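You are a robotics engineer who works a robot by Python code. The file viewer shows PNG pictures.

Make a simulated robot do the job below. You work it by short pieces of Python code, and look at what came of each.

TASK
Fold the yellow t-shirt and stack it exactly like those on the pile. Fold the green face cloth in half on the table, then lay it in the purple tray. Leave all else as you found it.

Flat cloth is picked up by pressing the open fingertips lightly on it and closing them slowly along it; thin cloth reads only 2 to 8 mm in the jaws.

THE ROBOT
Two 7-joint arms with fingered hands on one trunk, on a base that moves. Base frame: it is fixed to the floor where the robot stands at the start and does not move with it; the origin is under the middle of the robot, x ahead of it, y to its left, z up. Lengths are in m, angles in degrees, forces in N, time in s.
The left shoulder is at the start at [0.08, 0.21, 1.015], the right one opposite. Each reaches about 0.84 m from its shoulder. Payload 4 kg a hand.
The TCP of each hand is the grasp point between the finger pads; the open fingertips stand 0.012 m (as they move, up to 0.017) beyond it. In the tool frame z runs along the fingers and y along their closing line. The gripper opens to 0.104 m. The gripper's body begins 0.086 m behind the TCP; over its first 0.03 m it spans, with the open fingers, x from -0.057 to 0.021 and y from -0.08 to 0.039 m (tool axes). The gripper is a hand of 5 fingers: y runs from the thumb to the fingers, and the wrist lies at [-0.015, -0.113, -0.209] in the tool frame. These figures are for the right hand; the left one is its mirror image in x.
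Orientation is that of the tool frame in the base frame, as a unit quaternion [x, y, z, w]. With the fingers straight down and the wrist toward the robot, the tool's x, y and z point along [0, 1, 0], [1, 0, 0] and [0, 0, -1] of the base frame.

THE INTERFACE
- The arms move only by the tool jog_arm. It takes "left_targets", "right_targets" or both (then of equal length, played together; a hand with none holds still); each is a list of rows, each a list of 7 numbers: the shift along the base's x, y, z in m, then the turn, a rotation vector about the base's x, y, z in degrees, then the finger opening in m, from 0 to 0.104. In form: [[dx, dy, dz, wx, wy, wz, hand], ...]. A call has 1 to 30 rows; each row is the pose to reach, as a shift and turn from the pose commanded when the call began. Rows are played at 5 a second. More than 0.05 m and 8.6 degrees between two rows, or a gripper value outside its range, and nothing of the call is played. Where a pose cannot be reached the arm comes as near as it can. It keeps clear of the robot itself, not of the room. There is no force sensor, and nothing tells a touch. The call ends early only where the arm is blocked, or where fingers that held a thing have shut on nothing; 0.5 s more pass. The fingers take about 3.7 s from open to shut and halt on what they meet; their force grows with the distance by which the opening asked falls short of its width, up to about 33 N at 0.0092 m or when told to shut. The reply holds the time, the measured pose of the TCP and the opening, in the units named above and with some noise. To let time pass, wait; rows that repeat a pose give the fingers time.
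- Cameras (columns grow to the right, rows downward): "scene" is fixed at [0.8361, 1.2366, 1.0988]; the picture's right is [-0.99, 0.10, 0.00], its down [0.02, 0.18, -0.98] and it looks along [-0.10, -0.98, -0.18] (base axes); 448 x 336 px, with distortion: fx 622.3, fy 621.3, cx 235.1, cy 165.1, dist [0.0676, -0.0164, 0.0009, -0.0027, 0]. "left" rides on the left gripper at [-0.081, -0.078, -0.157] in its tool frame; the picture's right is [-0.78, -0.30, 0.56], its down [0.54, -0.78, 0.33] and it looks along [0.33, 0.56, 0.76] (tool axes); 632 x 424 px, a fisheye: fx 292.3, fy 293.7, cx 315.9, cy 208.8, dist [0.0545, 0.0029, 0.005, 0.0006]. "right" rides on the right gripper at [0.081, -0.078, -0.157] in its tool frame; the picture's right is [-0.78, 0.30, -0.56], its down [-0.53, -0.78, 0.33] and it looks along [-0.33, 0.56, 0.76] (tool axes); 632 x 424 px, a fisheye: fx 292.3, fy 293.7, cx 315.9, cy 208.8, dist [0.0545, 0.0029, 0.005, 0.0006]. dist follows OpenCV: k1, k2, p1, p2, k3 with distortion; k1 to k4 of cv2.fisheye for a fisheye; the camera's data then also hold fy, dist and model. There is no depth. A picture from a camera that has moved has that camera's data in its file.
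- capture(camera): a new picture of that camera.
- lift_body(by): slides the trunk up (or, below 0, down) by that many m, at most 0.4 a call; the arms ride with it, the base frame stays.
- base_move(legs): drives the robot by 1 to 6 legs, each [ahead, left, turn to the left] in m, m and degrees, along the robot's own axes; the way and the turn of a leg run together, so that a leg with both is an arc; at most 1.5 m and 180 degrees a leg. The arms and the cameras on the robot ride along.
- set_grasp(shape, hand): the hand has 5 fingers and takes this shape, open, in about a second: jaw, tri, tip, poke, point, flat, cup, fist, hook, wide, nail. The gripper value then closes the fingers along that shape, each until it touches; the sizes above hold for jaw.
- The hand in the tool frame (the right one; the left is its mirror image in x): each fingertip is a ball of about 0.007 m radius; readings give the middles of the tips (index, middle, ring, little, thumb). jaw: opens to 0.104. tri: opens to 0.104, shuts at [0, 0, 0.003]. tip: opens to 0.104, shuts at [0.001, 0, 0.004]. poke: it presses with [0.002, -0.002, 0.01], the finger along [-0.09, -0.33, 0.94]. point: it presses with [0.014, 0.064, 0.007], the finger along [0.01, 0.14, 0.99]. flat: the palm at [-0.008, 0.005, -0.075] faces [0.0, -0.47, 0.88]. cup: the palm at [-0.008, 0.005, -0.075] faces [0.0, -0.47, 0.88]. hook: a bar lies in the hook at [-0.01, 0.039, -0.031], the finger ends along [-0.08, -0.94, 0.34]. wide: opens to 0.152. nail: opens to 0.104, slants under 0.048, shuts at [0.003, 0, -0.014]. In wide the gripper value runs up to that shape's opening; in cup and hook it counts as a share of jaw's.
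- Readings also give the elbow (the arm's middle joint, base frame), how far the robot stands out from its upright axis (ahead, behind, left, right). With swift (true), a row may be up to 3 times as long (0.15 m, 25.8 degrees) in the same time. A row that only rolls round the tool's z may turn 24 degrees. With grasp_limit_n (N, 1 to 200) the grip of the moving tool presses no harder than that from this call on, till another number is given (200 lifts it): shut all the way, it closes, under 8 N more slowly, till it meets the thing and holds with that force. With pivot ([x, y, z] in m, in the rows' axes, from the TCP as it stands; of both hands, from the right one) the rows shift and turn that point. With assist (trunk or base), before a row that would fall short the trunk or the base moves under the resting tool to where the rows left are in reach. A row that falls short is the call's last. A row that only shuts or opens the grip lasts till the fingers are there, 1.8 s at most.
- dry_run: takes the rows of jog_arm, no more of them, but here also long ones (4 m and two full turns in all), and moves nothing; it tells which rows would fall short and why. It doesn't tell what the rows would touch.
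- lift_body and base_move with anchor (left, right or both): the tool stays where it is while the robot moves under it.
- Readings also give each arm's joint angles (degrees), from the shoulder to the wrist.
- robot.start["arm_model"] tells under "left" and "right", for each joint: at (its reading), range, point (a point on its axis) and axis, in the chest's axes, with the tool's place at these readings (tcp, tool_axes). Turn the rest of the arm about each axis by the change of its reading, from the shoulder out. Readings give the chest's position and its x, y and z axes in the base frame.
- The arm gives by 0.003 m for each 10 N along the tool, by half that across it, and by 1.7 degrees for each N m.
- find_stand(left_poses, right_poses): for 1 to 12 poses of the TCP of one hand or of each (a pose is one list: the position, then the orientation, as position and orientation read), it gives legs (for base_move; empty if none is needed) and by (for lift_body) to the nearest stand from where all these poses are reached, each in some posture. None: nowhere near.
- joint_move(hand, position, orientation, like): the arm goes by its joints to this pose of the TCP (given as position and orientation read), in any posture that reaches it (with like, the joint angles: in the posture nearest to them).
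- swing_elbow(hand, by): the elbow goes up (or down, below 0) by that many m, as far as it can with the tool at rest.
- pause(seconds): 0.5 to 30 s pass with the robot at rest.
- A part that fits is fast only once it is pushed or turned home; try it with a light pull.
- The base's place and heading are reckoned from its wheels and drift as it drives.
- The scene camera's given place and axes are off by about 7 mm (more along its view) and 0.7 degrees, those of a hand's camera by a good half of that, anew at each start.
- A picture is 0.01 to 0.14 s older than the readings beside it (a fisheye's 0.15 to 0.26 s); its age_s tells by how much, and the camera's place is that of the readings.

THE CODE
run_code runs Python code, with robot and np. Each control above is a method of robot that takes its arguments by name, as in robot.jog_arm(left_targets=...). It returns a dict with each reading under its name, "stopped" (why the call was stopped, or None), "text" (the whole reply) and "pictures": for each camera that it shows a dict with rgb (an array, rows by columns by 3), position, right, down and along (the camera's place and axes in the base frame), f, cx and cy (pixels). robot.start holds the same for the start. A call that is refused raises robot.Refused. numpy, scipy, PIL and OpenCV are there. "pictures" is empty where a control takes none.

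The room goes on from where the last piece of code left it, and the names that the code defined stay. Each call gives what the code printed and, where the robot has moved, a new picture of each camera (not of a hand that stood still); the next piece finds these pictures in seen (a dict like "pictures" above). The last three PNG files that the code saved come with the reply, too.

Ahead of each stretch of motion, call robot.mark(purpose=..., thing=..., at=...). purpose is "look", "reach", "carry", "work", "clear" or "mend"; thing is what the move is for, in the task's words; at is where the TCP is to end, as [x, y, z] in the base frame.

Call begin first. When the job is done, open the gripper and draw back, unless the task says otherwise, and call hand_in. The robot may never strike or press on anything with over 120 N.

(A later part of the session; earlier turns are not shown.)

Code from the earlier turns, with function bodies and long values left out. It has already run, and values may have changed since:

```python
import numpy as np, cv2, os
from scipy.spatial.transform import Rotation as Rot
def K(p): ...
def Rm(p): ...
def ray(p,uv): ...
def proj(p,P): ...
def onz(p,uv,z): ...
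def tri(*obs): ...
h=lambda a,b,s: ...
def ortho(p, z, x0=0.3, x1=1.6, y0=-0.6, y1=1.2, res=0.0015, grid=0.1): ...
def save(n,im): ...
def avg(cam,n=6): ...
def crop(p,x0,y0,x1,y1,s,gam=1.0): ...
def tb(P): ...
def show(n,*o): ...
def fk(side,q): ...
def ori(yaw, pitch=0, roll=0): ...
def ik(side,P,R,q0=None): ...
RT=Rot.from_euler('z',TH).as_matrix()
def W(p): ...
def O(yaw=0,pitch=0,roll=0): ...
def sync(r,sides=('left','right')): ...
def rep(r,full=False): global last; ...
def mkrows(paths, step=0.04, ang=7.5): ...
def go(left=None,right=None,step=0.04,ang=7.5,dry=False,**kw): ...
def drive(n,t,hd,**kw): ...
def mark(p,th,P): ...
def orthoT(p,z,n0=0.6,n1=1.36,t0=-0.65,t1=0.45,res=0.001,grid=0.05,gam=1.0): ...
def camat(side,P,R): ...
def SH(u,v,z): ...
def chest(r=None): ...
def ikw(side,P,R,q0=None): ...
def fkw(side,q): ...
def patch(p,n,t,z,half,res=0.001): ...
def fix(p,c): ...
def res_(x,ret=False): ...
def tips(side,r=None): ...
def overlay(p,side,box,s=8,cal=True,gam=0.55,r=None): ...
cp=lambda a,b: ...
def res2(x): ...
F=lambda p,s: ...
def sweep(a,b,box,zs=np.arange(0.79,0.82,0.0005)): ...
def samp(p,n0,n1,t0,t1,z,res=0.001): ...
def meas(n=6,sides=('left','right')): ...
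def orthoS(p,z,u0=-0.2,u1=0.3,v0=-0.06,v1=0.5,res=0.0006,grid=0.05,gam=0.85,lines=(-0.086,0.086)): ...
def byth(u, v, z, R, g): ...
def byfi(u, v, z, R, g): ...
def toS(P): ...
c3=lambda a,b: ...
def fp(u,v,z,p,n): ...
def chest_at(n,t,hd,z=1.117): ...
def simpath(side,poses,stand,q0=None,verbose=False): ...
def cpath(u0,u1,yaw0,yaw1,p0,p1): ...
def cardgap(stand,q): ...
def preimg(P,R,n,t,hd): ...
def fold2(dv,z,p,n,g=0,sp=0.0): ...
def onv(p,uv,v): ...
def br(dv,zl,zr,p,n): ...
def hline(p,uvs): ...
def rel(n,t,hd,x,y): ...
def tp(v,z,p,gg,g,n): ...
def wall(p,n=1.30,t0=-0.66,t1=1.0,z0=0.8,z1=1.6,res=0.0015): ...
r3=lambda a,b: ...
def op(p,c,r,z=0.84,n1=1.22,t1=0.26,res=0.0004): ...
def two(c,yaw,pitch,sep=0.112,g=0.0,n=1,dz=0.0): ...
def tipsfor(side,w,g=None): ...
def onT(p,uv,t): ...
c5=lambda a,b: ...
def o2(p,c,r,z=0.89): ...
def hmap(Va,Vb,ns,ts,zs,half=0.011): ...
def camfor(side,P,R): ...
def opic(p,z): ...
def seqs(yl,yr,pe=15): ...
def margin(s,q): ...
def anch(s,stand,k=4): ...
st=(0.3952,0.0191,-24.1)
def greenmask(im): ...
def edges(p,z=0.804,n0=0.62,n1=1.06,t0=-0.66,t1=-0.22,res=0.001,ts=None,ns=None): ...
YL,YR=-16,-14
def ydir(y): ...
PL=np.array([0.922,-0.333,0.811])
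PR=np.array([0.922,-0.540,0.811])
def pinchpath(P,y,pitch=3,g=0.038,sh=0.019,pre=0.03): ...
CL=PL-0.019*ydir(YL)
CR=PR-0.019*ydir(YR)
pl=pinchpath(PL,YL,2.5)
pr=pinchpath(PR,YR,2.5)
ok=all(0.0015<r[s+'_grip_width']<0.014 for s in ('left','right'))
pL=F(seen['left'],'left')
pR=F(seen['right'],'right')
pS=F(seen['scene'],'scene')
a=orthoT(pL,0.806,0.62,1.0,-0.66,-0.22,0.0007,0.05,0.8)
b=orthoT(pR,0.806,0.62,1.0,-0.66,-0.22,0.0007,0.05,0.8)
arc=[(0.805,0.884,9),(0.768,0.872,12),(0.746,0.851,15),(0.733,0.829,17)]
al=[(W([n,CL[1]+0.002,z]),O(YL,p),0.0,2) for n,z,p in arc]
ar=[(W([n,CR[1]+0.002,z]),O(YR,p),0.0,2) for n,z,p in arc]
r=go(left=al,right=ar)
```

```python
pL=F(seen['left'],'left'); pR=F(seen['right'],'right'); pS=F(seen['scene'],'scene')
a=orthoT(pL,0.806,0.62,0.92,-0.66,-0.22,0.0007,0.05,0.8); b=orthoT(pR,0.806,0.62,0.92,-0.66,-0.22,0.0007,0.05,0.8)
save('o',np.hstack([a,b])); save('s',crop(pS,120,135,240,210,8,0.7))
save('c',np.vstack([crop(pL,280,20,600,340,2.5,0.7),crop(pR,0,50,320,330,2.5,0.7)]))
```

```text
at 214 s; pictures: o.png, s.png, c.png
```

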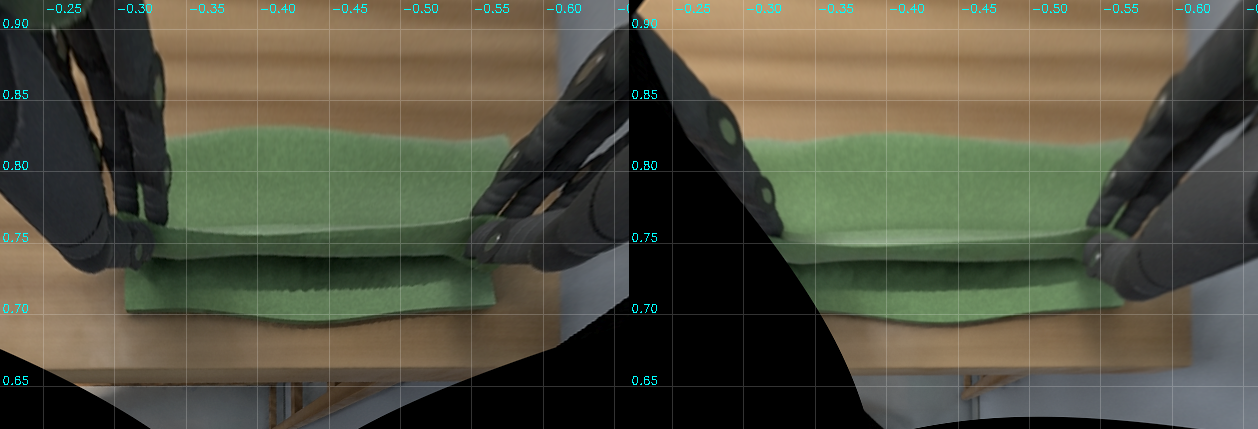

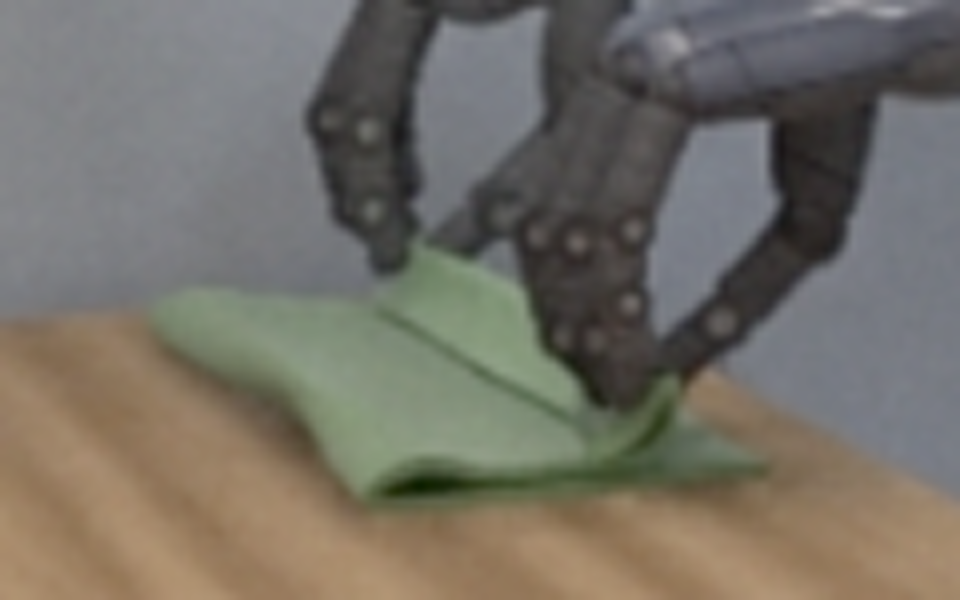

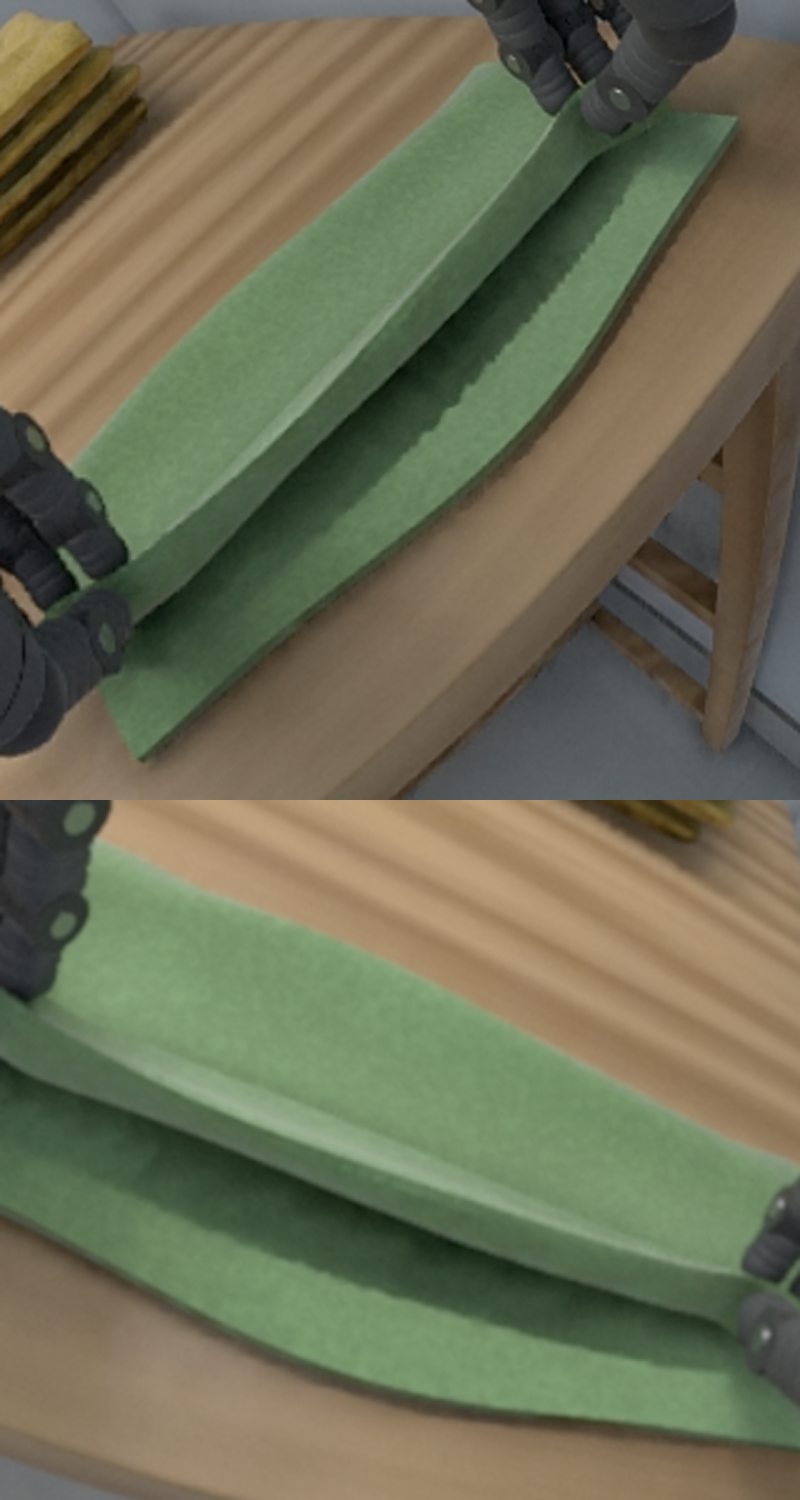

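```python
mark('clear','green face cloth',W([0.735,CR[1],0.831]))
r=go(left=[(W([0.733,CL[1]+0.002,0.83]),O(YL,12),0.02,3),(W([0.735,CL[1],0.831]),O(YL,0),0.06,7)],
     right=[(W([0.733,CR[1]+0.002,0.83]),O(YR,12),0.02,3),(W([0.735,CR[1]+0.004,0.831]),O(YR,0),0.06,7)])
```

```text
t 217.0 stopped None
  left [ 0.7344 -0.3283  0.8314] cmd [ 0.735  -0.3278  0.831 ] w 0.06 elbow [ 0.7711 -0.0166  1.032 ] [-22.1, 73.8, -83.2, 70.0, 35.7, -96.0, 96.8]
  right [ 0.7348 -0.5308  0.8314] cmd [ 0.735  -0.5314  0.831 ] w 0.058 elbow [ 0.355  -0.4989  1.184 ] [69.1, 100.9, -117.8, 90.9, 93.0, -25.8, 13.1]
at 217 s; pictures: scene, right, left
```

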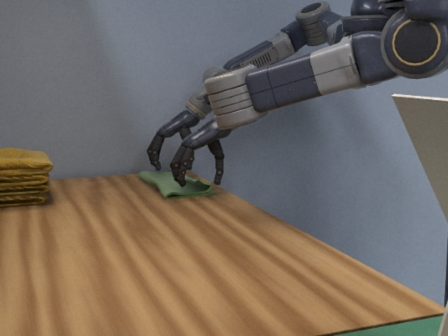

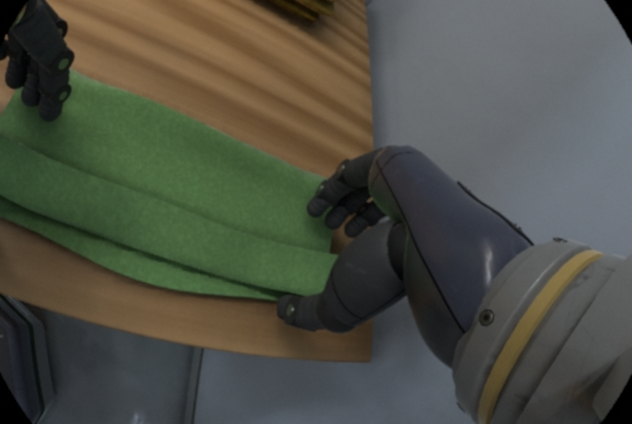

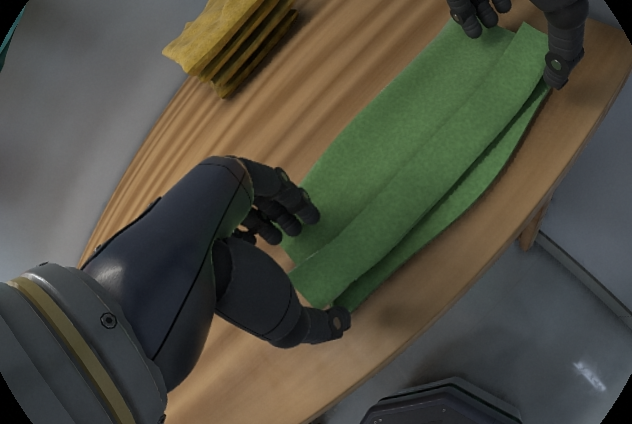

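```python
m=meas(4); pS=F(avg('scene',8),'scene')
a=orthoT(m['left'],0.815,0.64,0.88,-0.64,-0.24,0.0006,0.02,0.8); b=orthoT(m['right'],0.815,0.64,0.88,-0.64,-0.24,0.0006,0.02,0.8)
save('o',np.vstack([a,b])); 
im=crop(pS,130,145,240,210,10,0.7)
for n in np.arange(0.68,0.84,0.02):
    for z in (0.80,0.81,0.82,0.83):
        u=proj(pS,W([n,-0.305,z])[None])[0]; cv2.circle(im,(int((u[0]+.5-130)*10),int((u[1]+.5-145)*10)),2,(255,0,0) if abs(n-0.7)<.001 or abs(n-0.8)<.001 else (255,255,255),-1)
save('s',im)
save('c',np.vstack([crop(m['left'],260,10,580,340,2.5,0.7),crop(m['right'],0,50,320,330,2.5,0.7)]))
print(tb(tips('left')).round(3),tb(tips('right')).round(3))
```

```text
left dev mm [-0.6 -0.4  0.5] sd [0. 0. 0.] rot [ 0.15 -0.08 -0.08]
right dev mm [-0.4  1.   0.4] sd [0. 0. 0.] rot [ 0.13 -0.13 -0.09]
[[ 0.769 -0.344  0.827]
 [ 0.773 -0.328  0.827]
 [ 0.778 -0.312  0.831]
 [ 0.784 -0.298  0.843]
 [ 0.698 -0.318  0.828]] [[ 0.773 -0.535  0.827]
 [ 0.768 -0.55   0.827]
 [ 0.763 -0.567  0.832]
 [ 0.763 -0.582  0.843]
 [ 0.698 -0.522  0.829]]
at 217 s; pictures: o.png, s.png, c.png
```

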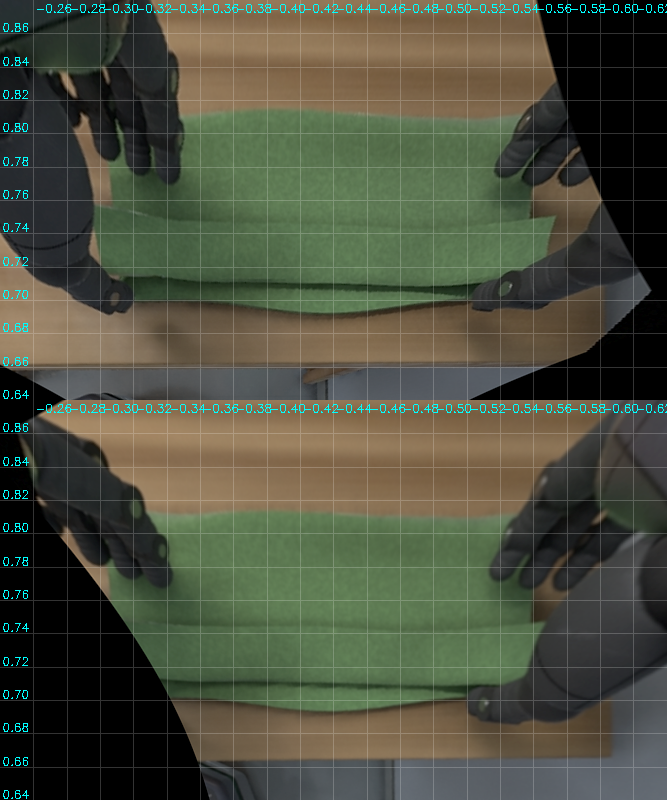

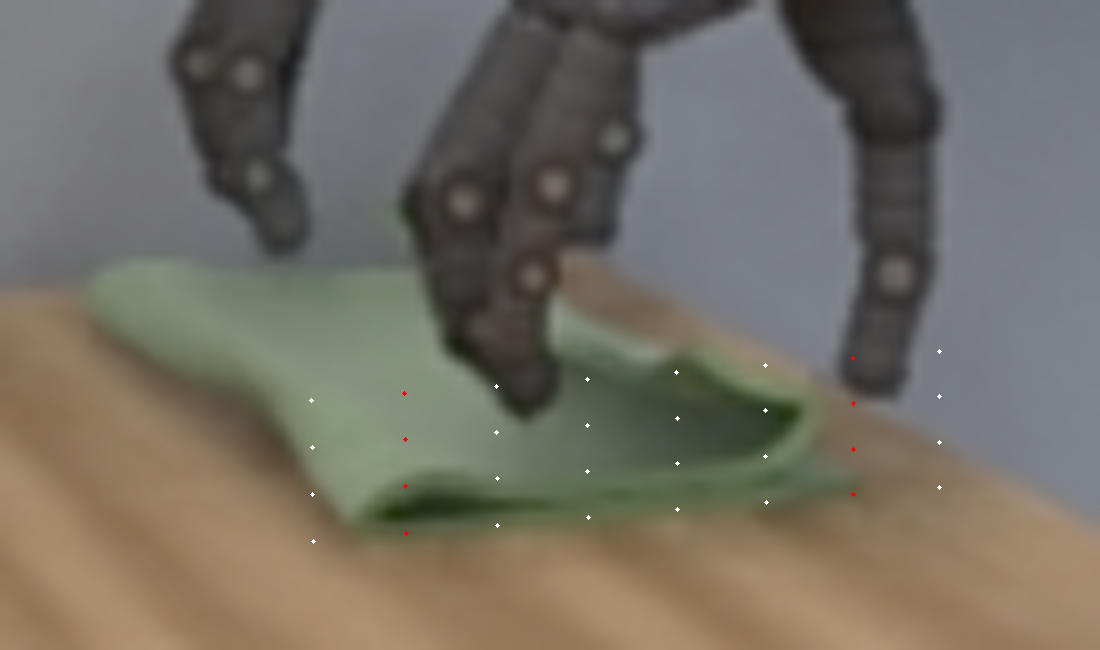

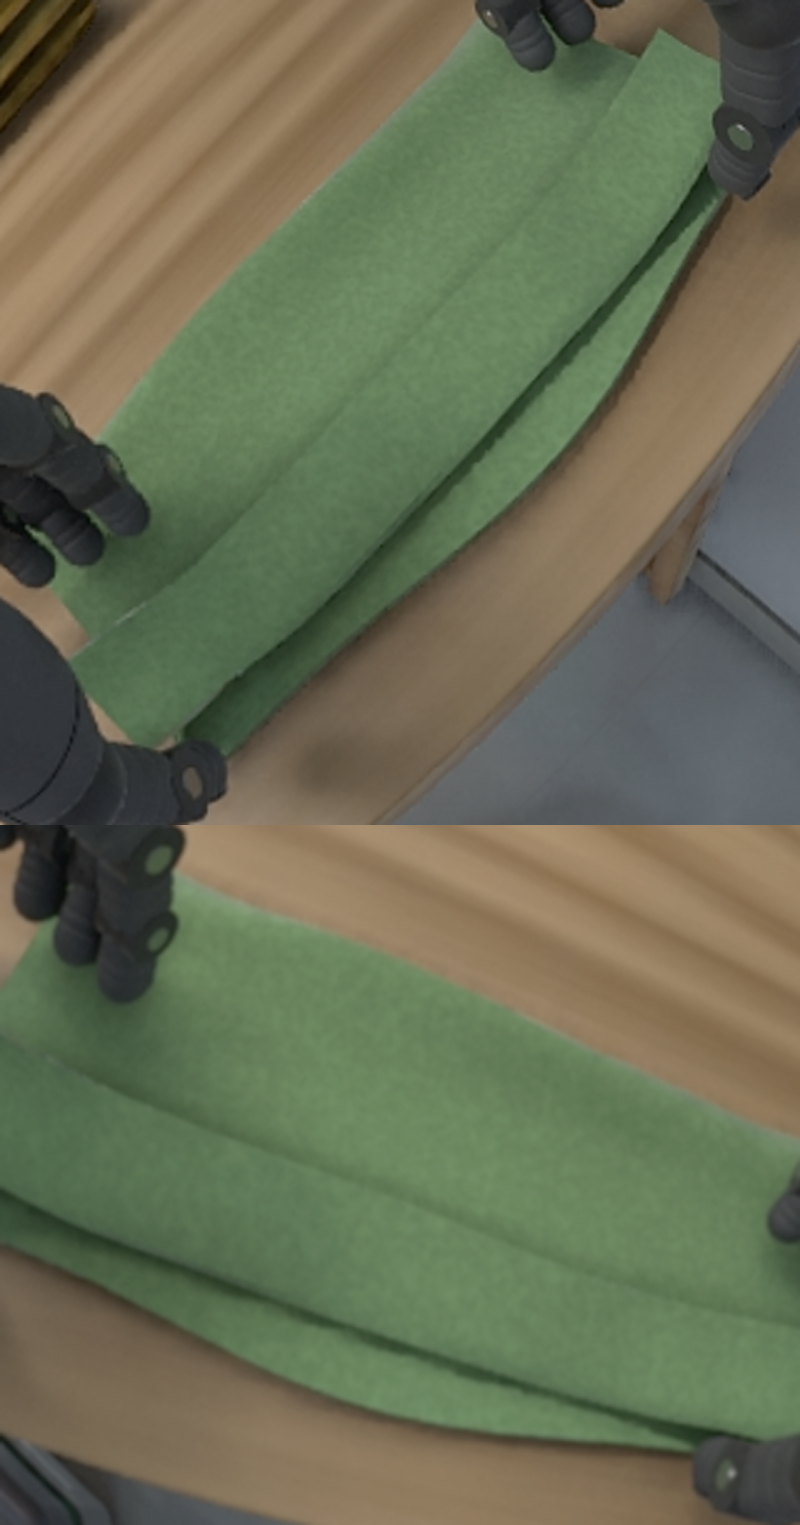

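```python
def pair(n,z,p,g,k=1,tl=-0.331,tr=-0.529,yl=None,yr=None): return (W([n,tl,z]),O(YL if yl is None else yl,p),g,k),(W([n,tr,z]),O(YR if yr is None else yr,p),g,k)
seq=[pair(0.728,0.825,-2,0.06,2),pair(0.675,0.825,-2,0.06,6),pair(0.652,0.825,-2,0.06,3),pair(0.648,0.85,0,0.06,2),pair(0.68,0.885,2,0.05,3)]
L=[s[0] for s in seq]; R_=[s[1] for s in seq]
d=go(left=L,right=R_,dry=True)
if 'every row' in d['text']:
    mark('work','green face cloth',R_[2][0])
    r=go(left=L,right=R_)
```

```text
16 rows: every row is in reach
left fingertips at the last pose, as now bent (base frame): [[0.784, -0.126, 0.883], [0.783, -0.109, 0.883], [0.784, -0.093, 0.887], [0.784, -0.077, 0.899], [0.709, -0.121, 0.881]]
right fingertips at the last pose, as now bent (base frame): [[0.841, -0.302, 0.882], [0.841, -0.319, 0.882], [0.842, -0.336, 0.886], [0.845, -0.351, 0.898], [0.766, -0.312, 0.88]]
t 220.6 stopped None
  left [ 0.6799 -0.3311  0.8848] cmd [ 0.68  -0.331  0.885] w 0.0486 elbow [ 0.751 -0.045  1.057] [-28.7, 79.0, -80.6, 73.4, 38.3, -105.7, 101.1]
  right [ 0.6802 -0.5296  0.8849] cmd [ 0.68  -0.529  0.885] w 0.0488 elbow [ 0.2755 -0.478   1.189 ] [84.8, 102.6, -106.2, 101.4, 95.1, -33.2, 6.3]
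at 221 s; pictures: scene, right, left
```

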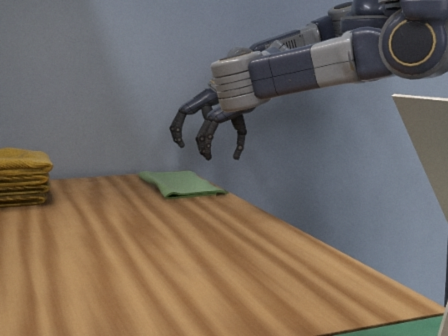

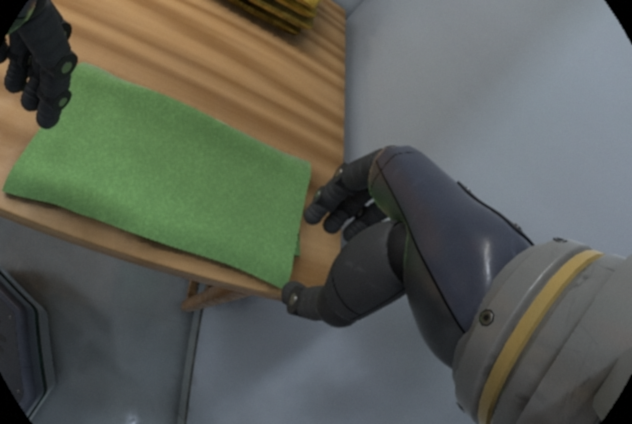

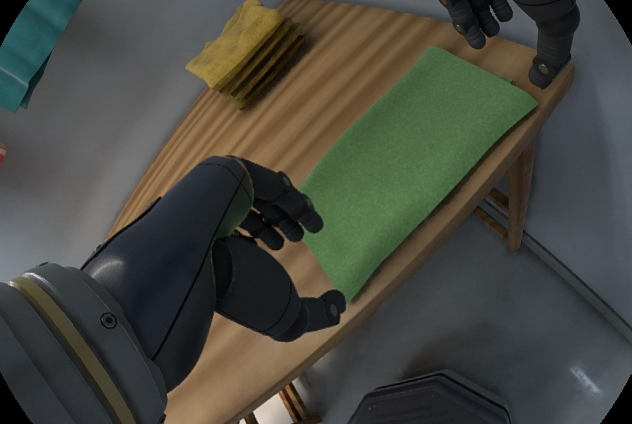

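```python
m=meas(4); pS=F(avg('scene',8),'scene')
a=orthoT(m['left'],0.807,0.64,0.86,-0.62,-0.26,0.0005,0.02,0.8); b=orthoT(m['right'],0.807,0.64,0.86,-0.62,-0.26,0.0005,0.02,0.8)
save('o',np.vstack([a,b])); 
def side(pS,t,x0=130,y0=150,x1=240,y1=210,sc=10,ns=np.arange(0.66,0.85,0.02),zs=(0.80,0.81,0.82,0.83)):
    im=crop(pS,x0,y0,x1,y1,sc,0.7)
    for n in ns:
        for z in zs:
            u=proj(pS,W([n,t,z])[None])[0]; cv2.circle(im,(int((u[0]+.5-x0)*sc),int((u[1]+.5-y0)*sc)),2,(255,0,0) if abs(n*10-round(n*10))<.01 else (255,255,255),-1)
    return im
save('s',side(pS,-0.305))
for s in m:
    print(s); edges(m[s],z=0.807,ts=[-0.315,-0.35,-0.40,-0.44,-0.48,-0.52,-0.55],ns=[0.8,0.75,0.71,0.69])
```

```text
left dev mm [-0. -0. -0.] sd [0. 0. 0.] rot [-0.18  0.21 -0.06]
right dev mm [-0.2 -0.3 -0.1] sd [0. 0. 0.] rot [-0.28  0.31 -0.06]
left
  t -0.315: n 0.678..0.780
  t -0.350: n 0.683..0.821
  t -0.400: n 0.683..0.825
  t -0.440: n 0.682..0.823
  t -0.480: n 0.681..0.820
  t -0.520: n 0.678..0.818
  t -0.550: n 0.672..0.819
  n 0.800: t -0.569..-0.336
  n 0.750: t -0.563..-0.306
  n 0.710: t -0.565..-0.305
  n 0.690: t -0.559..-0.305
right
  t -0.315: n 0.677..0.821
  t -0.350: n 0.682..0.819
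  t -0.400: n 0.682..0.822
  t -0.440: n 0.681..0.820
  t -0.480: n 0.681..0.818
  t -0.520: n 0.677..0.816
  t -0.550: n 0.672..0.818
  n 0.800: t -0.568..-0.286
  n 0.750: t -0.563..-0.313
  n 0.710: t -0.565..-0.303
  n 0.690: t -0.558..-0.302
at 221 s; pictures: o.png, s.png
```

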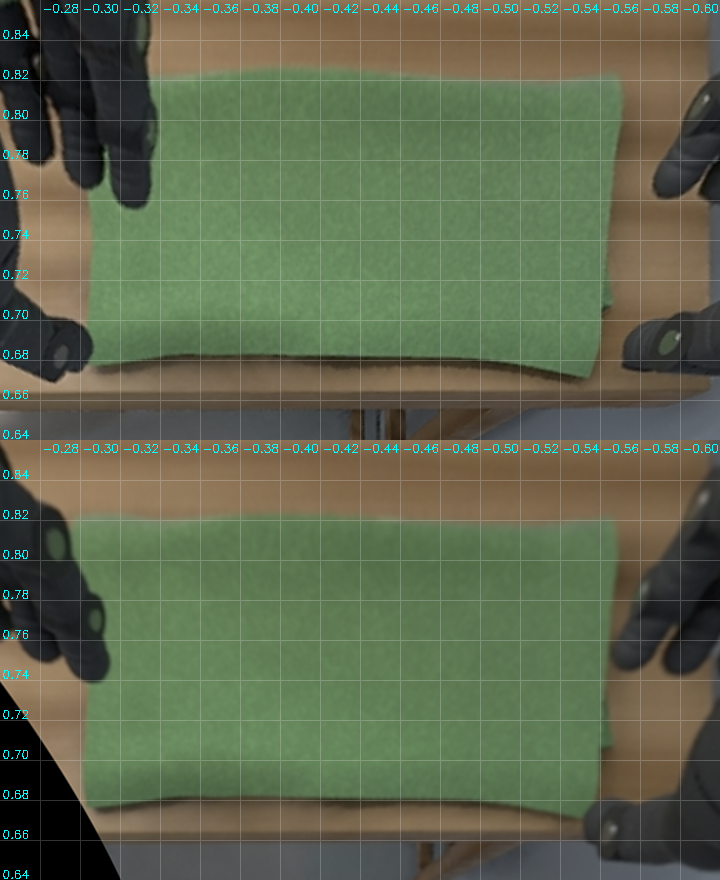

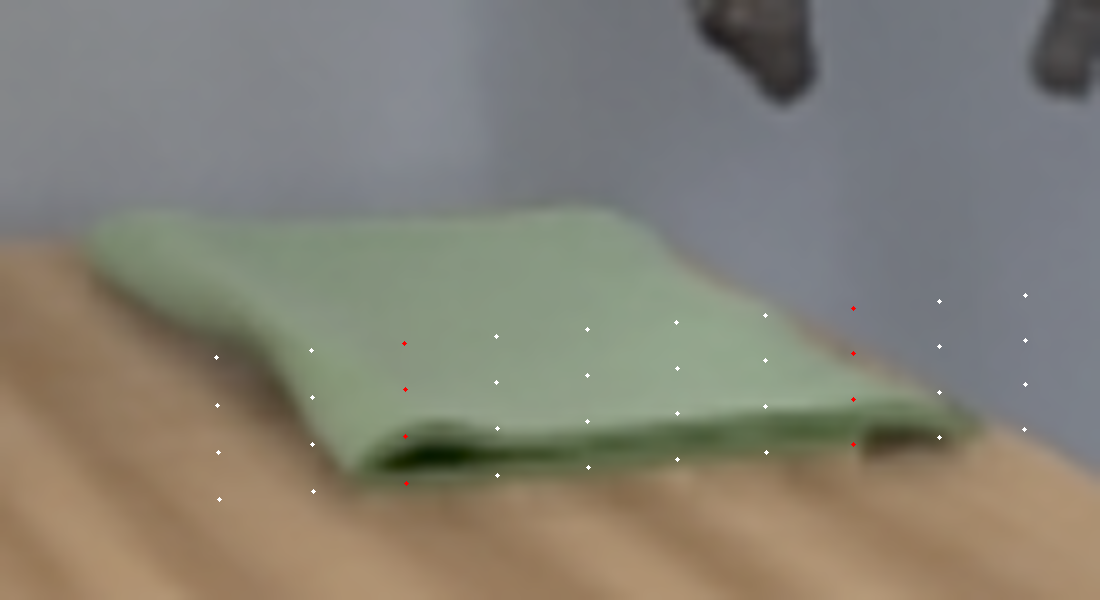

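```python
def ispic(v): return isinstance(v,dict) and 'rgb' in v and 'along' in v
pics={}
def walk(name,v,d=0):
    if ispic(v): pics[name]=v
    elif isinstance(v,dict) and d<3:
        for k,x in list(v.items()): walk(f'{name}[{k!r}]',x,d+1)
    elif isinstance(v,(list,tuple)) and d<2 and len(v)<40:
        for k,x in enumerate(v): walk(f'{name}[{k}]',x,d+1)
for k,v in list(globals().items()):
    if not k.startswith('_') and k!='pics': walk(k,v)
walk('start',robot.start)
for k,p in pics.items():
    if p['rgb'].shape[1]>500: print(k,tb(np.array(p['position'])).round(2),tb(np.array(p['along'])).round(2))
sp=robot.start['pictures']
save('a',crop(sp['left'],0,0,632,424,1.6,0.7)); save('b',crop(sp['right'],0,0,632,424,1.6,0.7))
```

```text
seen['right'] [ 0.62 -0.43  1.04] [ 0.48 -0.47 -0.74]
seen['left'] [ 0.58 -0.39  1.04] [ 0.65  0.16 -0.74]
p [ 0.77 -0.44  1.03] [ 0.52 -0.47 -0.71]
P0['right'] [ 0.37 -0.14  1.11] [ 0.44 -0.48 -0.76]
P0['left'] [0.41 0.16 1.13] [ 0.63  0.16 -0.76]
Lc [0.41 0.16 1.13] [ 0.63  0.16 -0.76]
Rc [ 0.37 -0.14  1.11] [ 0.44 -0.48 -0.76]
R0 [ 0.37 -0.14  1.11] [ 0.44 -0.48 -0.76]
L0 [0.41 0.16 1.13] [ 0.63  0.16 -0.76]
L1 [0.68 0.11 1.21] [ 0.55  0.34 -0.76]
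R1 [ 0.74 -0.02  1.21] [ 0.56 -0.33 -0.76]
R2 [ 0.96 -0.21  1.09] [ 0.18 -0.73 -0.65]
R3 [ 0.77 -0.07  1.1 ] [ 0.59 -0.26 -0.76]
VIEWS['right'][0] [ 0.74 -0.02  1.21] [ 0.56 -0.33 -0.76]
VIEWS['right'][1] [ 0.96 -0.21  1.09] [ 0.18 -0.73 -0.65]
VIEWS['right'][2] [ 0.77 -0.07  1.1 ] [ 0.59 -0.26 -0.76]
VIEWS['right'][3] [ 0.77 -0.08  1.01] [ 0.59 -0.26 -0.76]
VIEWS['left'][0] [0.68 0.11 1.21] [ 0.55  0.34 -0.76]
VIEWS['left'][1] [0.66 0.05 1.01] [ 0.52  0.4  -0.76]
L4 [0.66 0.05 1.01] [ 0.52  0.4  -0.76]
R4 [ 0.77 -0.08  1.01] [ 0.59 -0.26 -0.76]
allv[0][1] [ 0.74 -0.02  1.21] [ 0.56 -0.33 -0.76]
allv[1][1] [ 0.77 -0.07  1.1 ] [ 0.59 -0.26 -0.76]
allv[2][1] [ 0.77 -0.08  1.01] [ 0.59 -0.26 -0.76]
allv[3][1] [0.68 0.11 1.21] [ 0.55  0.34 -0.76]
allv[4][1] [0.66 0.05 1.01] [ 0.52  0.4  -0.76]
m['left'] [ 0.58 -0.39  1.04] [ 0.64  0.16 -0.75]
m['right'] [ 0.61 -0.43  1.04] [ 0.47 -0.47 -0.75]
TIPOBS[0][1] [ 0.77 -0.08  1.01] [ 0.59 -0.26 -0.76]
TIPOBS[1][1] [0.66 0.05 1.01] [ 0.52  0.4  -0.76]
L5 [0.66 0.05 0.97] [ 0.51  0.4  -0.76]
R5 [ 0.76 -0.08  0.97] [ 0.59 -0.26 -0.76]
V['left'] [ 0.83 -0.34  1.08] [ 0.69 -0.01 -0.73]
V['right'] [ 0.86 -0.44  1.08] [ 0.55 -0.41 -0.73]
Lk [0.88 0.1  1.04] [ 0.39 -0.79 -0.48]
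VG [ 0.83 -0.15  1.03] [ 0.52 -0.55 -0.66]
Rk [ 0.81 -0.16  1.15] [ 0.79 -0.09 -0.61]
Lo [ 0.9  -0.36  1.  ] [ 0.92 -0.14 -0.37]
Ro [ 0.9  -0.43  0.99] [ 0.92 -0.2  -0.33]
pL [ 0.6  -0.37  0.96] [ 0.81  0.11 -0.58]
pR [ 0.63 -0.43  0.96] [ 0.65 -0.51 -0.57]
start['pictures']['right'] [ 0.37 -0.14  1.11] [ 0.44 -0.48 -0.76]
start['pictures']['left'] [0.41 0.16 1.13] [ 0.63  0.16 -0.76]
at 221 s; pictures: a.png, b.png
```

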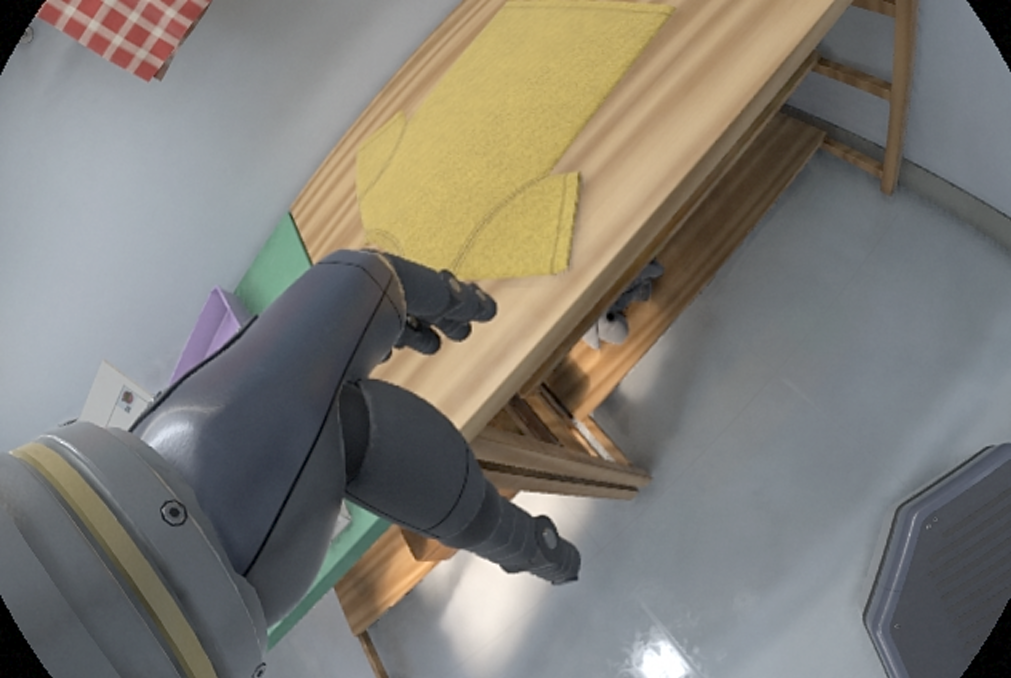

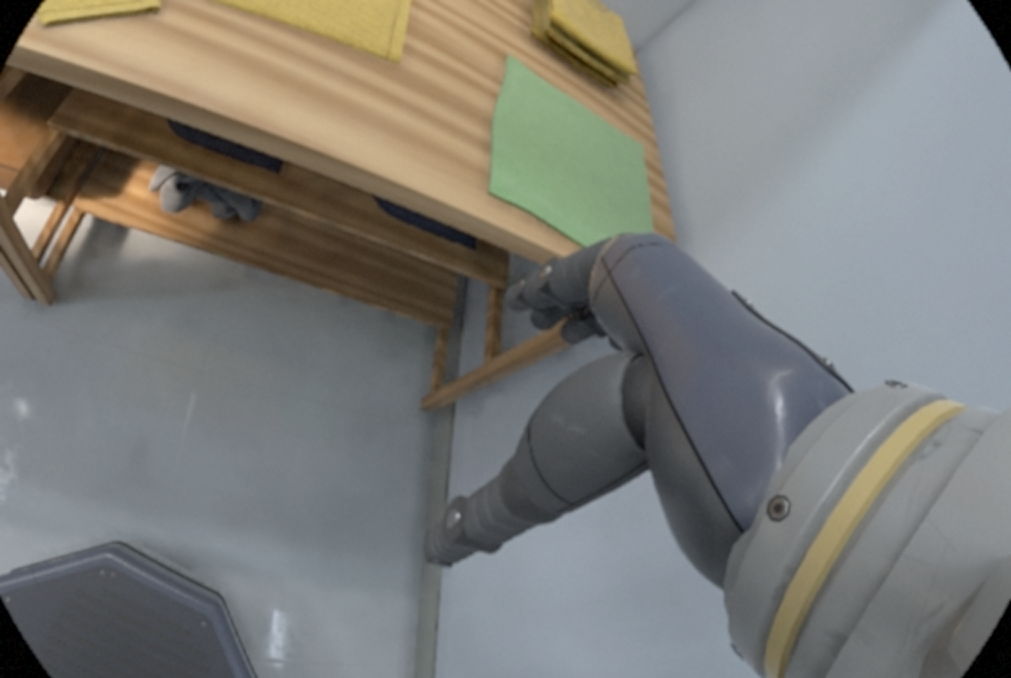

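```python
p0=F(sp['left'],'left')
a=orthoT(p0,0.0,0.1,1.4,-0.2,1.9,0.003,0.1,0.7)
save('a',a)
save('b',crop(p0,150,250,420,424,4,0.7))
for uv in [(405,303),(398,310),(368,264),(225,397),(229,396),(242,423),(272,351),(262,351),(516,83),(556,121)]:
    print(uv,[tb(onz(p0,np.array([uv],float),z)[0]).round(2).tolist() for z in (0,0.1,0.15,0.2,0.3)])
```

```text
(405, 303) [[0.69, 0.37, 0.0], [0.66, 0.35, 0.1], [0.65, 0.34, 0.15], [0.64, 0.33, 0.2], [0.61, 0.31, 0.3]]
(398, 310) [[0.68, 0.41, 0.0], [0.66, 0.39, 0.1], [0.65, 0.38, 0.15], [0.64, 0.36, 0.2], [0.61, 0.34, 0.3]]
(368, 264) [[0.92, 0.38, 0.0], [0.87, 0.36, 0.1], [0.85, 0.35, 0.15], [0.83, 0.34, 0.2], [0.78, 0.32, 0.3]]
(225, 397) [[0.92, 1.48, 0.0], [0.88, 1.36, 0.1], [0.86, 1.3, 0.15], [0.83, 1.25, 0.2], [0.79, 1.13, 0.3]]
(229, 396) [[0.91, 1.44, 0.0], [0.87, 1.33, 0.1], [0.85, 1.27, 0.15], [0.82, 1.22, 0.2], [0.78, 1.1, 0.3]]
(242, 423) [[0.74, 1.44, 0.0], [0.71, 1.33, 0.1], [0.7, 1.27, 0.15], [0.69, 1.21, 0.2], [0.66, 1.1, 0.3]]
(272, 351) [[0.94, 1.02, 0.0], [0.89, 0.95, 0.1], [0.87, 0.91, 0.15], [0.85, 0.87, 0.2], [0.8, 0.79, 0.3]]
(262, 351) [[0.98, 1.08, 0.0], [0.93, 1.0, 0.1], [0.9, 0.96, 0.15], [0.88, 0.92, 0.2], [0.83, 0.84, 0.3]]
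(516, 83) [[0.95, -0.67, 0.0], [0.9, -0.6, 0.1], [0.88, -0.56, 0.15], [0.85, -0.53, 0.2], [0.81, -0.45, 0.3]]
(556, 121) [[0.7, -0.59, 0.0], [0.67, -0.53, 0.1], [0.66, -0.49, 0.15], [0.65, -0.46, 0.2], [0.62, -0.39, 0.3]]
at 221 s; pictures: a.png, b.png
```

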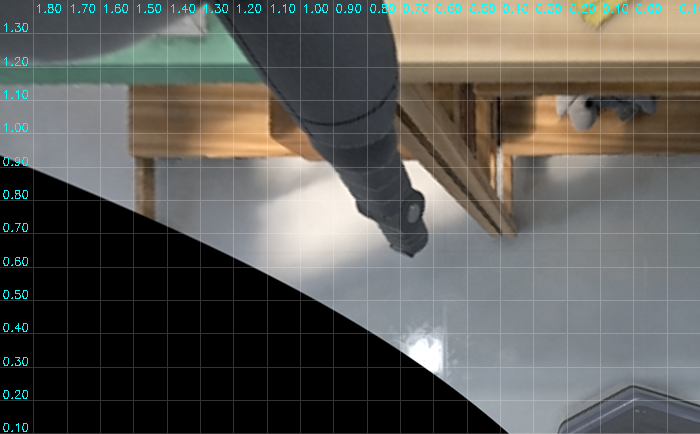

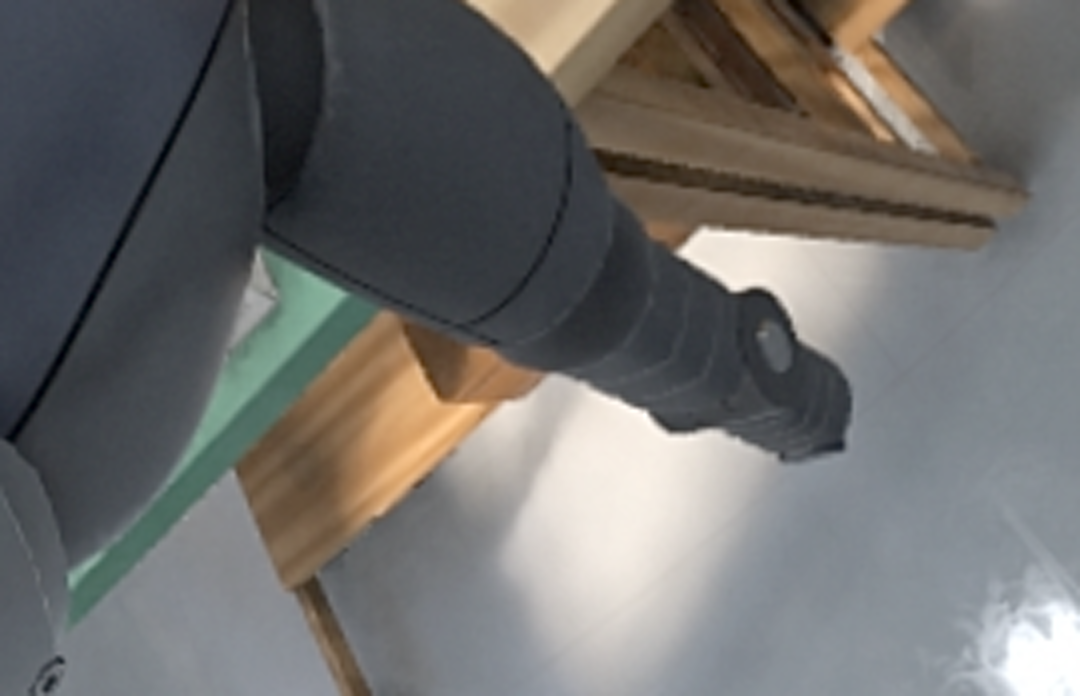

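```python
G=0.043
PL=np.array([0.7885,-0.335,0.8145]); PR=np.array([0.7905,-0.537,0.8145])
def pp(P,y,sh=0.012):
    R=O(y,0); C=P+sh*ydir(y)
    return [(W(P+[-0.03,0,0.05]),R,G,3),(W(P+[0,0,0.025]),R,G,2),(W(P+[0,0,0.008]),R,G,2),(W(P),R,G,2),(W(C),R,0.012,8),(W(C),R,0.0,3),(W(C),R,0.0,2)]
pl=pp(PL,YL); pr=pp(PR,YR)
print(tipsfor('left',pl[3]).round(4)); print(tipsfor('right',pr[3]).round(4))
d=go(left=pl,right=pr,dry=True)
if 'every row' in d['text']:
    mark('reach','green face cloth',pr[-1][0])
    r=go(left=pl,right=pr,grasp_limit_n=14)
    ok=all(0.003<r[s+'_grip_width']<0.03 for s in ('left','right')); print(ok)
    if ok:
        dz=np.array([0,0,0.05]); mark('carry','green face cloth',pr[-1][0]+dz)
        r=go(left=[(pl[-1][0]+dz,pl[-1][1],0.0,5)],right=[(pr[-1][0]+dz,pr[-1][1],0.0,5)])
        pS=F(robot.capture(camera='scene')['pictures']['scene'],'scene'); save('s',side(pS,-0.305,130,135,240,210,10,zs=(0.8,0.82,0.84,0.86)))
```

```text
[[ 0.8142 -0.3486  0.8105]
 [ 0.8189 -0.3323  0.8105]
 [ 0.8243 -0.3172  0.8145]
 [ 0.8304 -0.3033  0.8265]
 [ 0.7601 -0.3269  0.8115]]
[[ 0.8196 -0.5381  0.8105]
 [ 0.8155 -0.5546  0.8105]
 [ 0.8126 -0.5703  0.8145]
 [ 0.8109 -0.5854  0.8265]
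 [ 0.7619 -0.5299  0.8115]]
22 rows: every row is in reach
left fingertips at the last pose, as now bent (base frame): [[0.895, -0.099, 0.811], [0.895, -0.082, 0.811], [0.896, -0.066, 0.815], [0.898, -0.049, 0.827], [0.832, -0.093, 0.812]]
right fingertips at the last pose, as now bent (base frame): [[0.955, -0.277, 0.81], [0.957, -0.294, 0.81], [0.958, -0.311, 0.814], [0.96, -0.326, 0.826], [0.893, -0.286, 0.811]]
t 225.6 stopped None
  left [ 0.8    -0.3387  0.8161] cmd [ 0.8    -0.3383  0.8145] w 0.0131 elbow [ 0.7812 -0.004   1.032 ] [-18.9, 73.6, -83.5, 61.4, 35.2, -86.8, 89.5]
  right [ 0.802  -0.5393  0.8158] cmd [ 0.8021 -0.5399  0.8145] w 0.0106 elbow [ 0.4068 -0.5072  1.135 ] [58.8, 91.7, -111.8, 76.8, 89.4, -32.6, 11.5]
True
t 227.1 stopped None
  left [ 0.8    -0.3386  0.8651] cmd [ 0.8    -0.3383  0.8645] w 0.0127 elbow [ 0.7879 -0.006   1.055 ] [-18.4, 78.5, -81.0, 63.9, 38.4, -91.7, 87.4]
  right [ 0.8019 -0.5394  0.8647] cmd [ 0.8021 -0.5399  0.8645] w 0.0091 elbow [ 0.3991 -0.5049  1.162 ] [60.3, 97.2, -107.7, 79.2, 94.0, -37.4, 10.3]
at 227 s; pictures: scene, right, left, s.png
```

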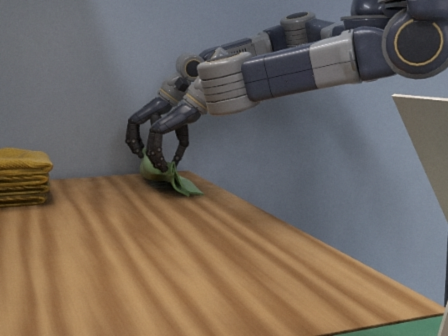

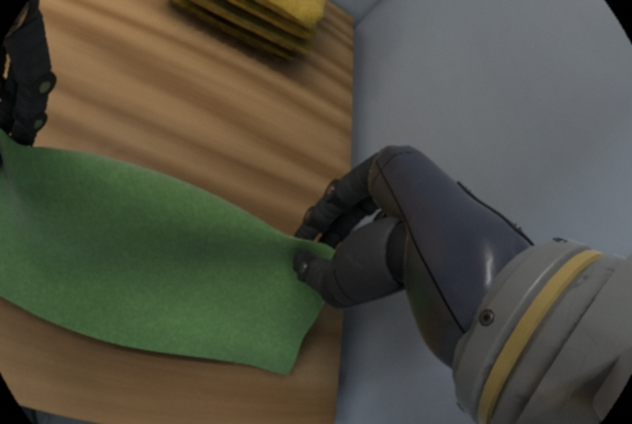

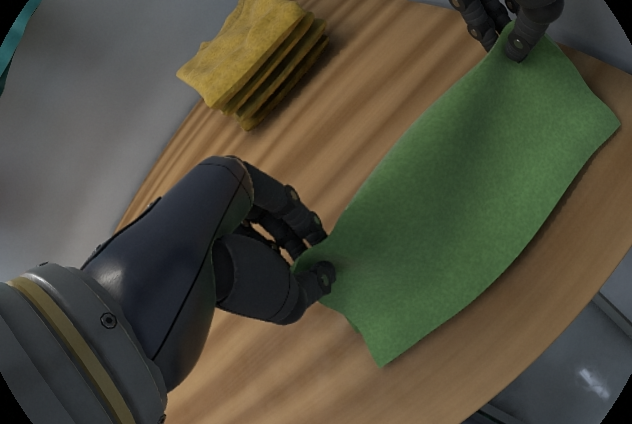

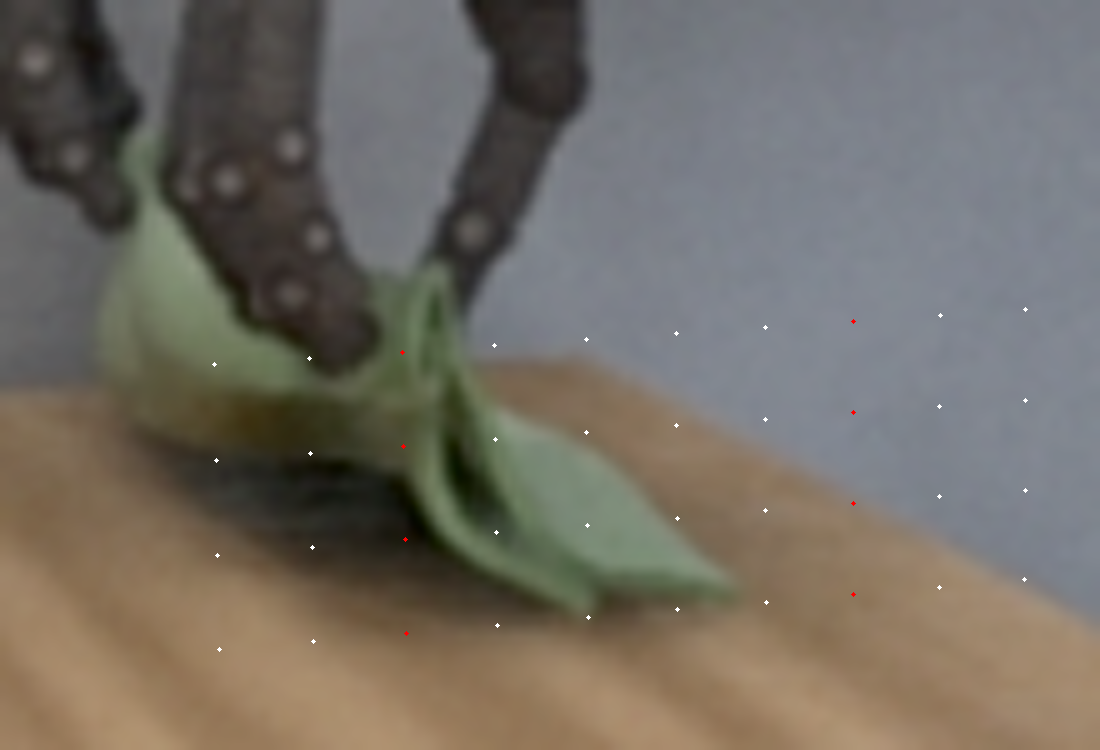

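```python
SEP=0.205
def hold(c,yaw=0,pitch=0,g=0.0,k=1,sep=None,yl=None,yr=None):
    sep=SEP if sep is None else sep; c=np.array(c,float); Z=Rot.from_euler('z',yaw,degrees=True).as_matrix()
    M=RT@Z@Rot.from_euler('y',-pitch,degrees=True).as_matrix(); l=Z@np.array([-0.001,sep/2,0])
    return (W(c+l),M@ori(YL if yl is None else yl),g,k),(W(c-l),M@ori(YR if yr is None else yr),g,k)
def go2(seq,**kw): return go(left=[s[0] for s in seq],right=[s[1] for s in seq],**kw)
Zb=Rot.from_euler('z',st[2],degrees=True).as_matrix()
cc=np.array([st[0],st[1],0])+Zb@np.array([0.52,-0.10,0.99]); print(cc)
seq=[hold([0.80,-0.439,0.93],0,0,k=3),hold([0.805,-0.41,0.975],-6,2,k=2),hold(cc,st[2],5,k=6)]
d=go2(seq,dry=True)
for i,s in enumerate(('left','right')): simpath(s,[(w[i][0],w[i][1]) for w in seq],st,verbose=True)
# stand at the tray: lay-down poses
def trayseq(c0=(1.095,0.75),a=13):
    u=ydir(a); P=lambda d,z:np.array([c0[0],c0[1],z])+d*u
    return [hold(P(-0.05,1.05),a,0),hold(P(-0.06,0.955),a,0),hold(P(-0.01,0.925),a,-8),hold(P(0.03,0.885),a,-16),hold(P(0.06,0.835),a,-25),hold(P(0.085,0.84),a,-25),hold(P(0.06,0.95),a,-10)]
Q={s:simpath(s,[(w[i][0],w[i][1]) for w in seq],st)[-1][1] for i,s in enumerate(('left','right'))}
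for stand in [(0.55,0.78,10,1.27),(0.55,0.80,5,1.27),(0.56,0.82,5,1.25),(0.55,0.82,10,1.30)]:
    print(stand)
    for i,s in enumerate(('left','right')):
        o=simpath(s,[(w[i][0],w[i][1]) for w in trayseq()],stand,Q[s])
        def gap(q):
            c,A=chest_at(*stand); p,_,pts=fk(s,q); J=[tb(c+A@x) for x in (pts[1],pts[3],pts[5],p)]
            S_=np.concatenate([np.linspace(J[j],J[j+1],15) for j in range(3)]); T=np.array([[0.845,t,1.062] for t in np.arange(0.487,1.0,0.02)])
            return np.linalg.norm(S_[:,None]-T[None],axis=2).min()
        print(' ',s,'err',np.round([x[0] for x in o],1),'margin',round(min(margin(s,x[1]) for x in o)),'gap',np.round([gap(x[1]) for x in o],2),o[4][1].round(),o[4][2].round(2))
```

```text
[ 0.829  -0.2845  0.99  ]
11 rows: every row is in reach
left fingertips at the last pose, as now bent (base frame): [[0.898, 0.058, 0.987], [0.904, 0.074, 0.989], [0.906, 0.09, 0.992], [0.913, 0.104, 1.004], [0.88, 0.07, 0.989]]
right fingertips at the last pose, as now bent (base frame): [[0.877, -0.132, 0.987], [0.87, -0.149, 0.987], [0.859, -0.163, 0.99], [0.854, -0.177, 1.002], [0.859, -0.131, 0.988]]
left 0.0 [-18.  85. -77.  63.  42. -96.  83.] elbow [ 0.79 -0.01  1.09] wrist [ 0.69 -0.29  1.14]
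left 0.0 [-11.  89. -75.  72.  45. -98.  76.] elbow [0.81 0.02 1.11] wrist [ 0.71 -0.25  1.18]
left 0.0 [ 19.  84. -70.  98.  51. -89.  54.] elbow [0.85 0.17 1.08] wrist [ 0.78 -0.1   1.19]
right 0.0 [  60.  102. -101.   77.  101.  -45.    6.] elbow [ 0.39 -0.5   1.18] wrist [ 0.69 -0.53  1.14]
right 0.0 [  62.  111. -100.   86.   98.  -45.   23.] elbow [ 0.38 -0.49  1.23] wrist [ 0.68 -0.49  1.18]
right 0.0 [ 51. 121. -97. 108.  76. -62.  82.] elbow [ 0.42 -0.46  1.27] wrist [ 0.67 -0.31  1.19]
(0.55, 0.78, 10, 1.27)
  left err [0. 0. 0. 0. 0. 0. 0.] margin 15 gap [0.15 0.09 0.1  0.1  0.09 0.09 0.13] [ -4.  64. -74.  31.  64. -61.  24.] [0.85 1.05 1.13]
  right err [0. 0. 0. 0. 0. 0. 0.] margin 13 gap [0.19 0.14 0.19 0.19 0.16 0.16 0.2 ] [  22.   75. -110.   44.   80.  -59.   39.] [0.94 0.51 1.2 ]
(0.55, 0.8, 5, 1.27)
  left err [0. 0. 0. 0. 0. 0. 0.] margin 23 gap [0.15 0.1  0.11 0.11 0.1  0.1  0.14] [  3.  62. -76.  39.  62. -62.  30.] [0.87 1.07 1.13]
  right err [0. 0. 0. 0. 0. 0. 0.] margin 14 gap [0.19 0.14 0.19 0.19 0.15 0.15 0.2 ] [  15.   74. -108.   37.   81.  -59.   33.] [0.93 0.53 1.19]
(0.56, 0.82, 5, 1.25)
  left err [0. 0. 0. 0. 0. 0. 0.] margin 20 gap [0.15 0.1  0.11 0.12 0.11 0.11 0.15] [  3.  63. -77.  44.  60. -65.  35.] [0.88 1.09 1.11]
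  right err [0. 0. 0. 0. 0. 0. 0.] margin 11 gap [0.19 0.14 0.18 0.18 0.14 0.14 0.19] [  21.   77. -110.   46.   81.  -60.   36.] [0.93 0.52 1.19]
(0.55, 0.82, 10, 1.3)
  left err [0.  0.  0.  0.  0.  5.1 0. ] margin 3 gap [0.15 0.1  0.11 0.12 0.1  0.11 0.14] [-15.  63. -70.  18.  65. -56.  21.] [0.86 1.03 1.16]
  right err [0. 0. 0. 0. 0. 0. 0.] margin 17 gap [0.19 0.14 0.19 0.2  0.17 0.17 0.21] [  26.   71. -111.   41.   79.  -55.   34.] [0.93 0.53 1.21]
at 227 s; pictures: scene
```

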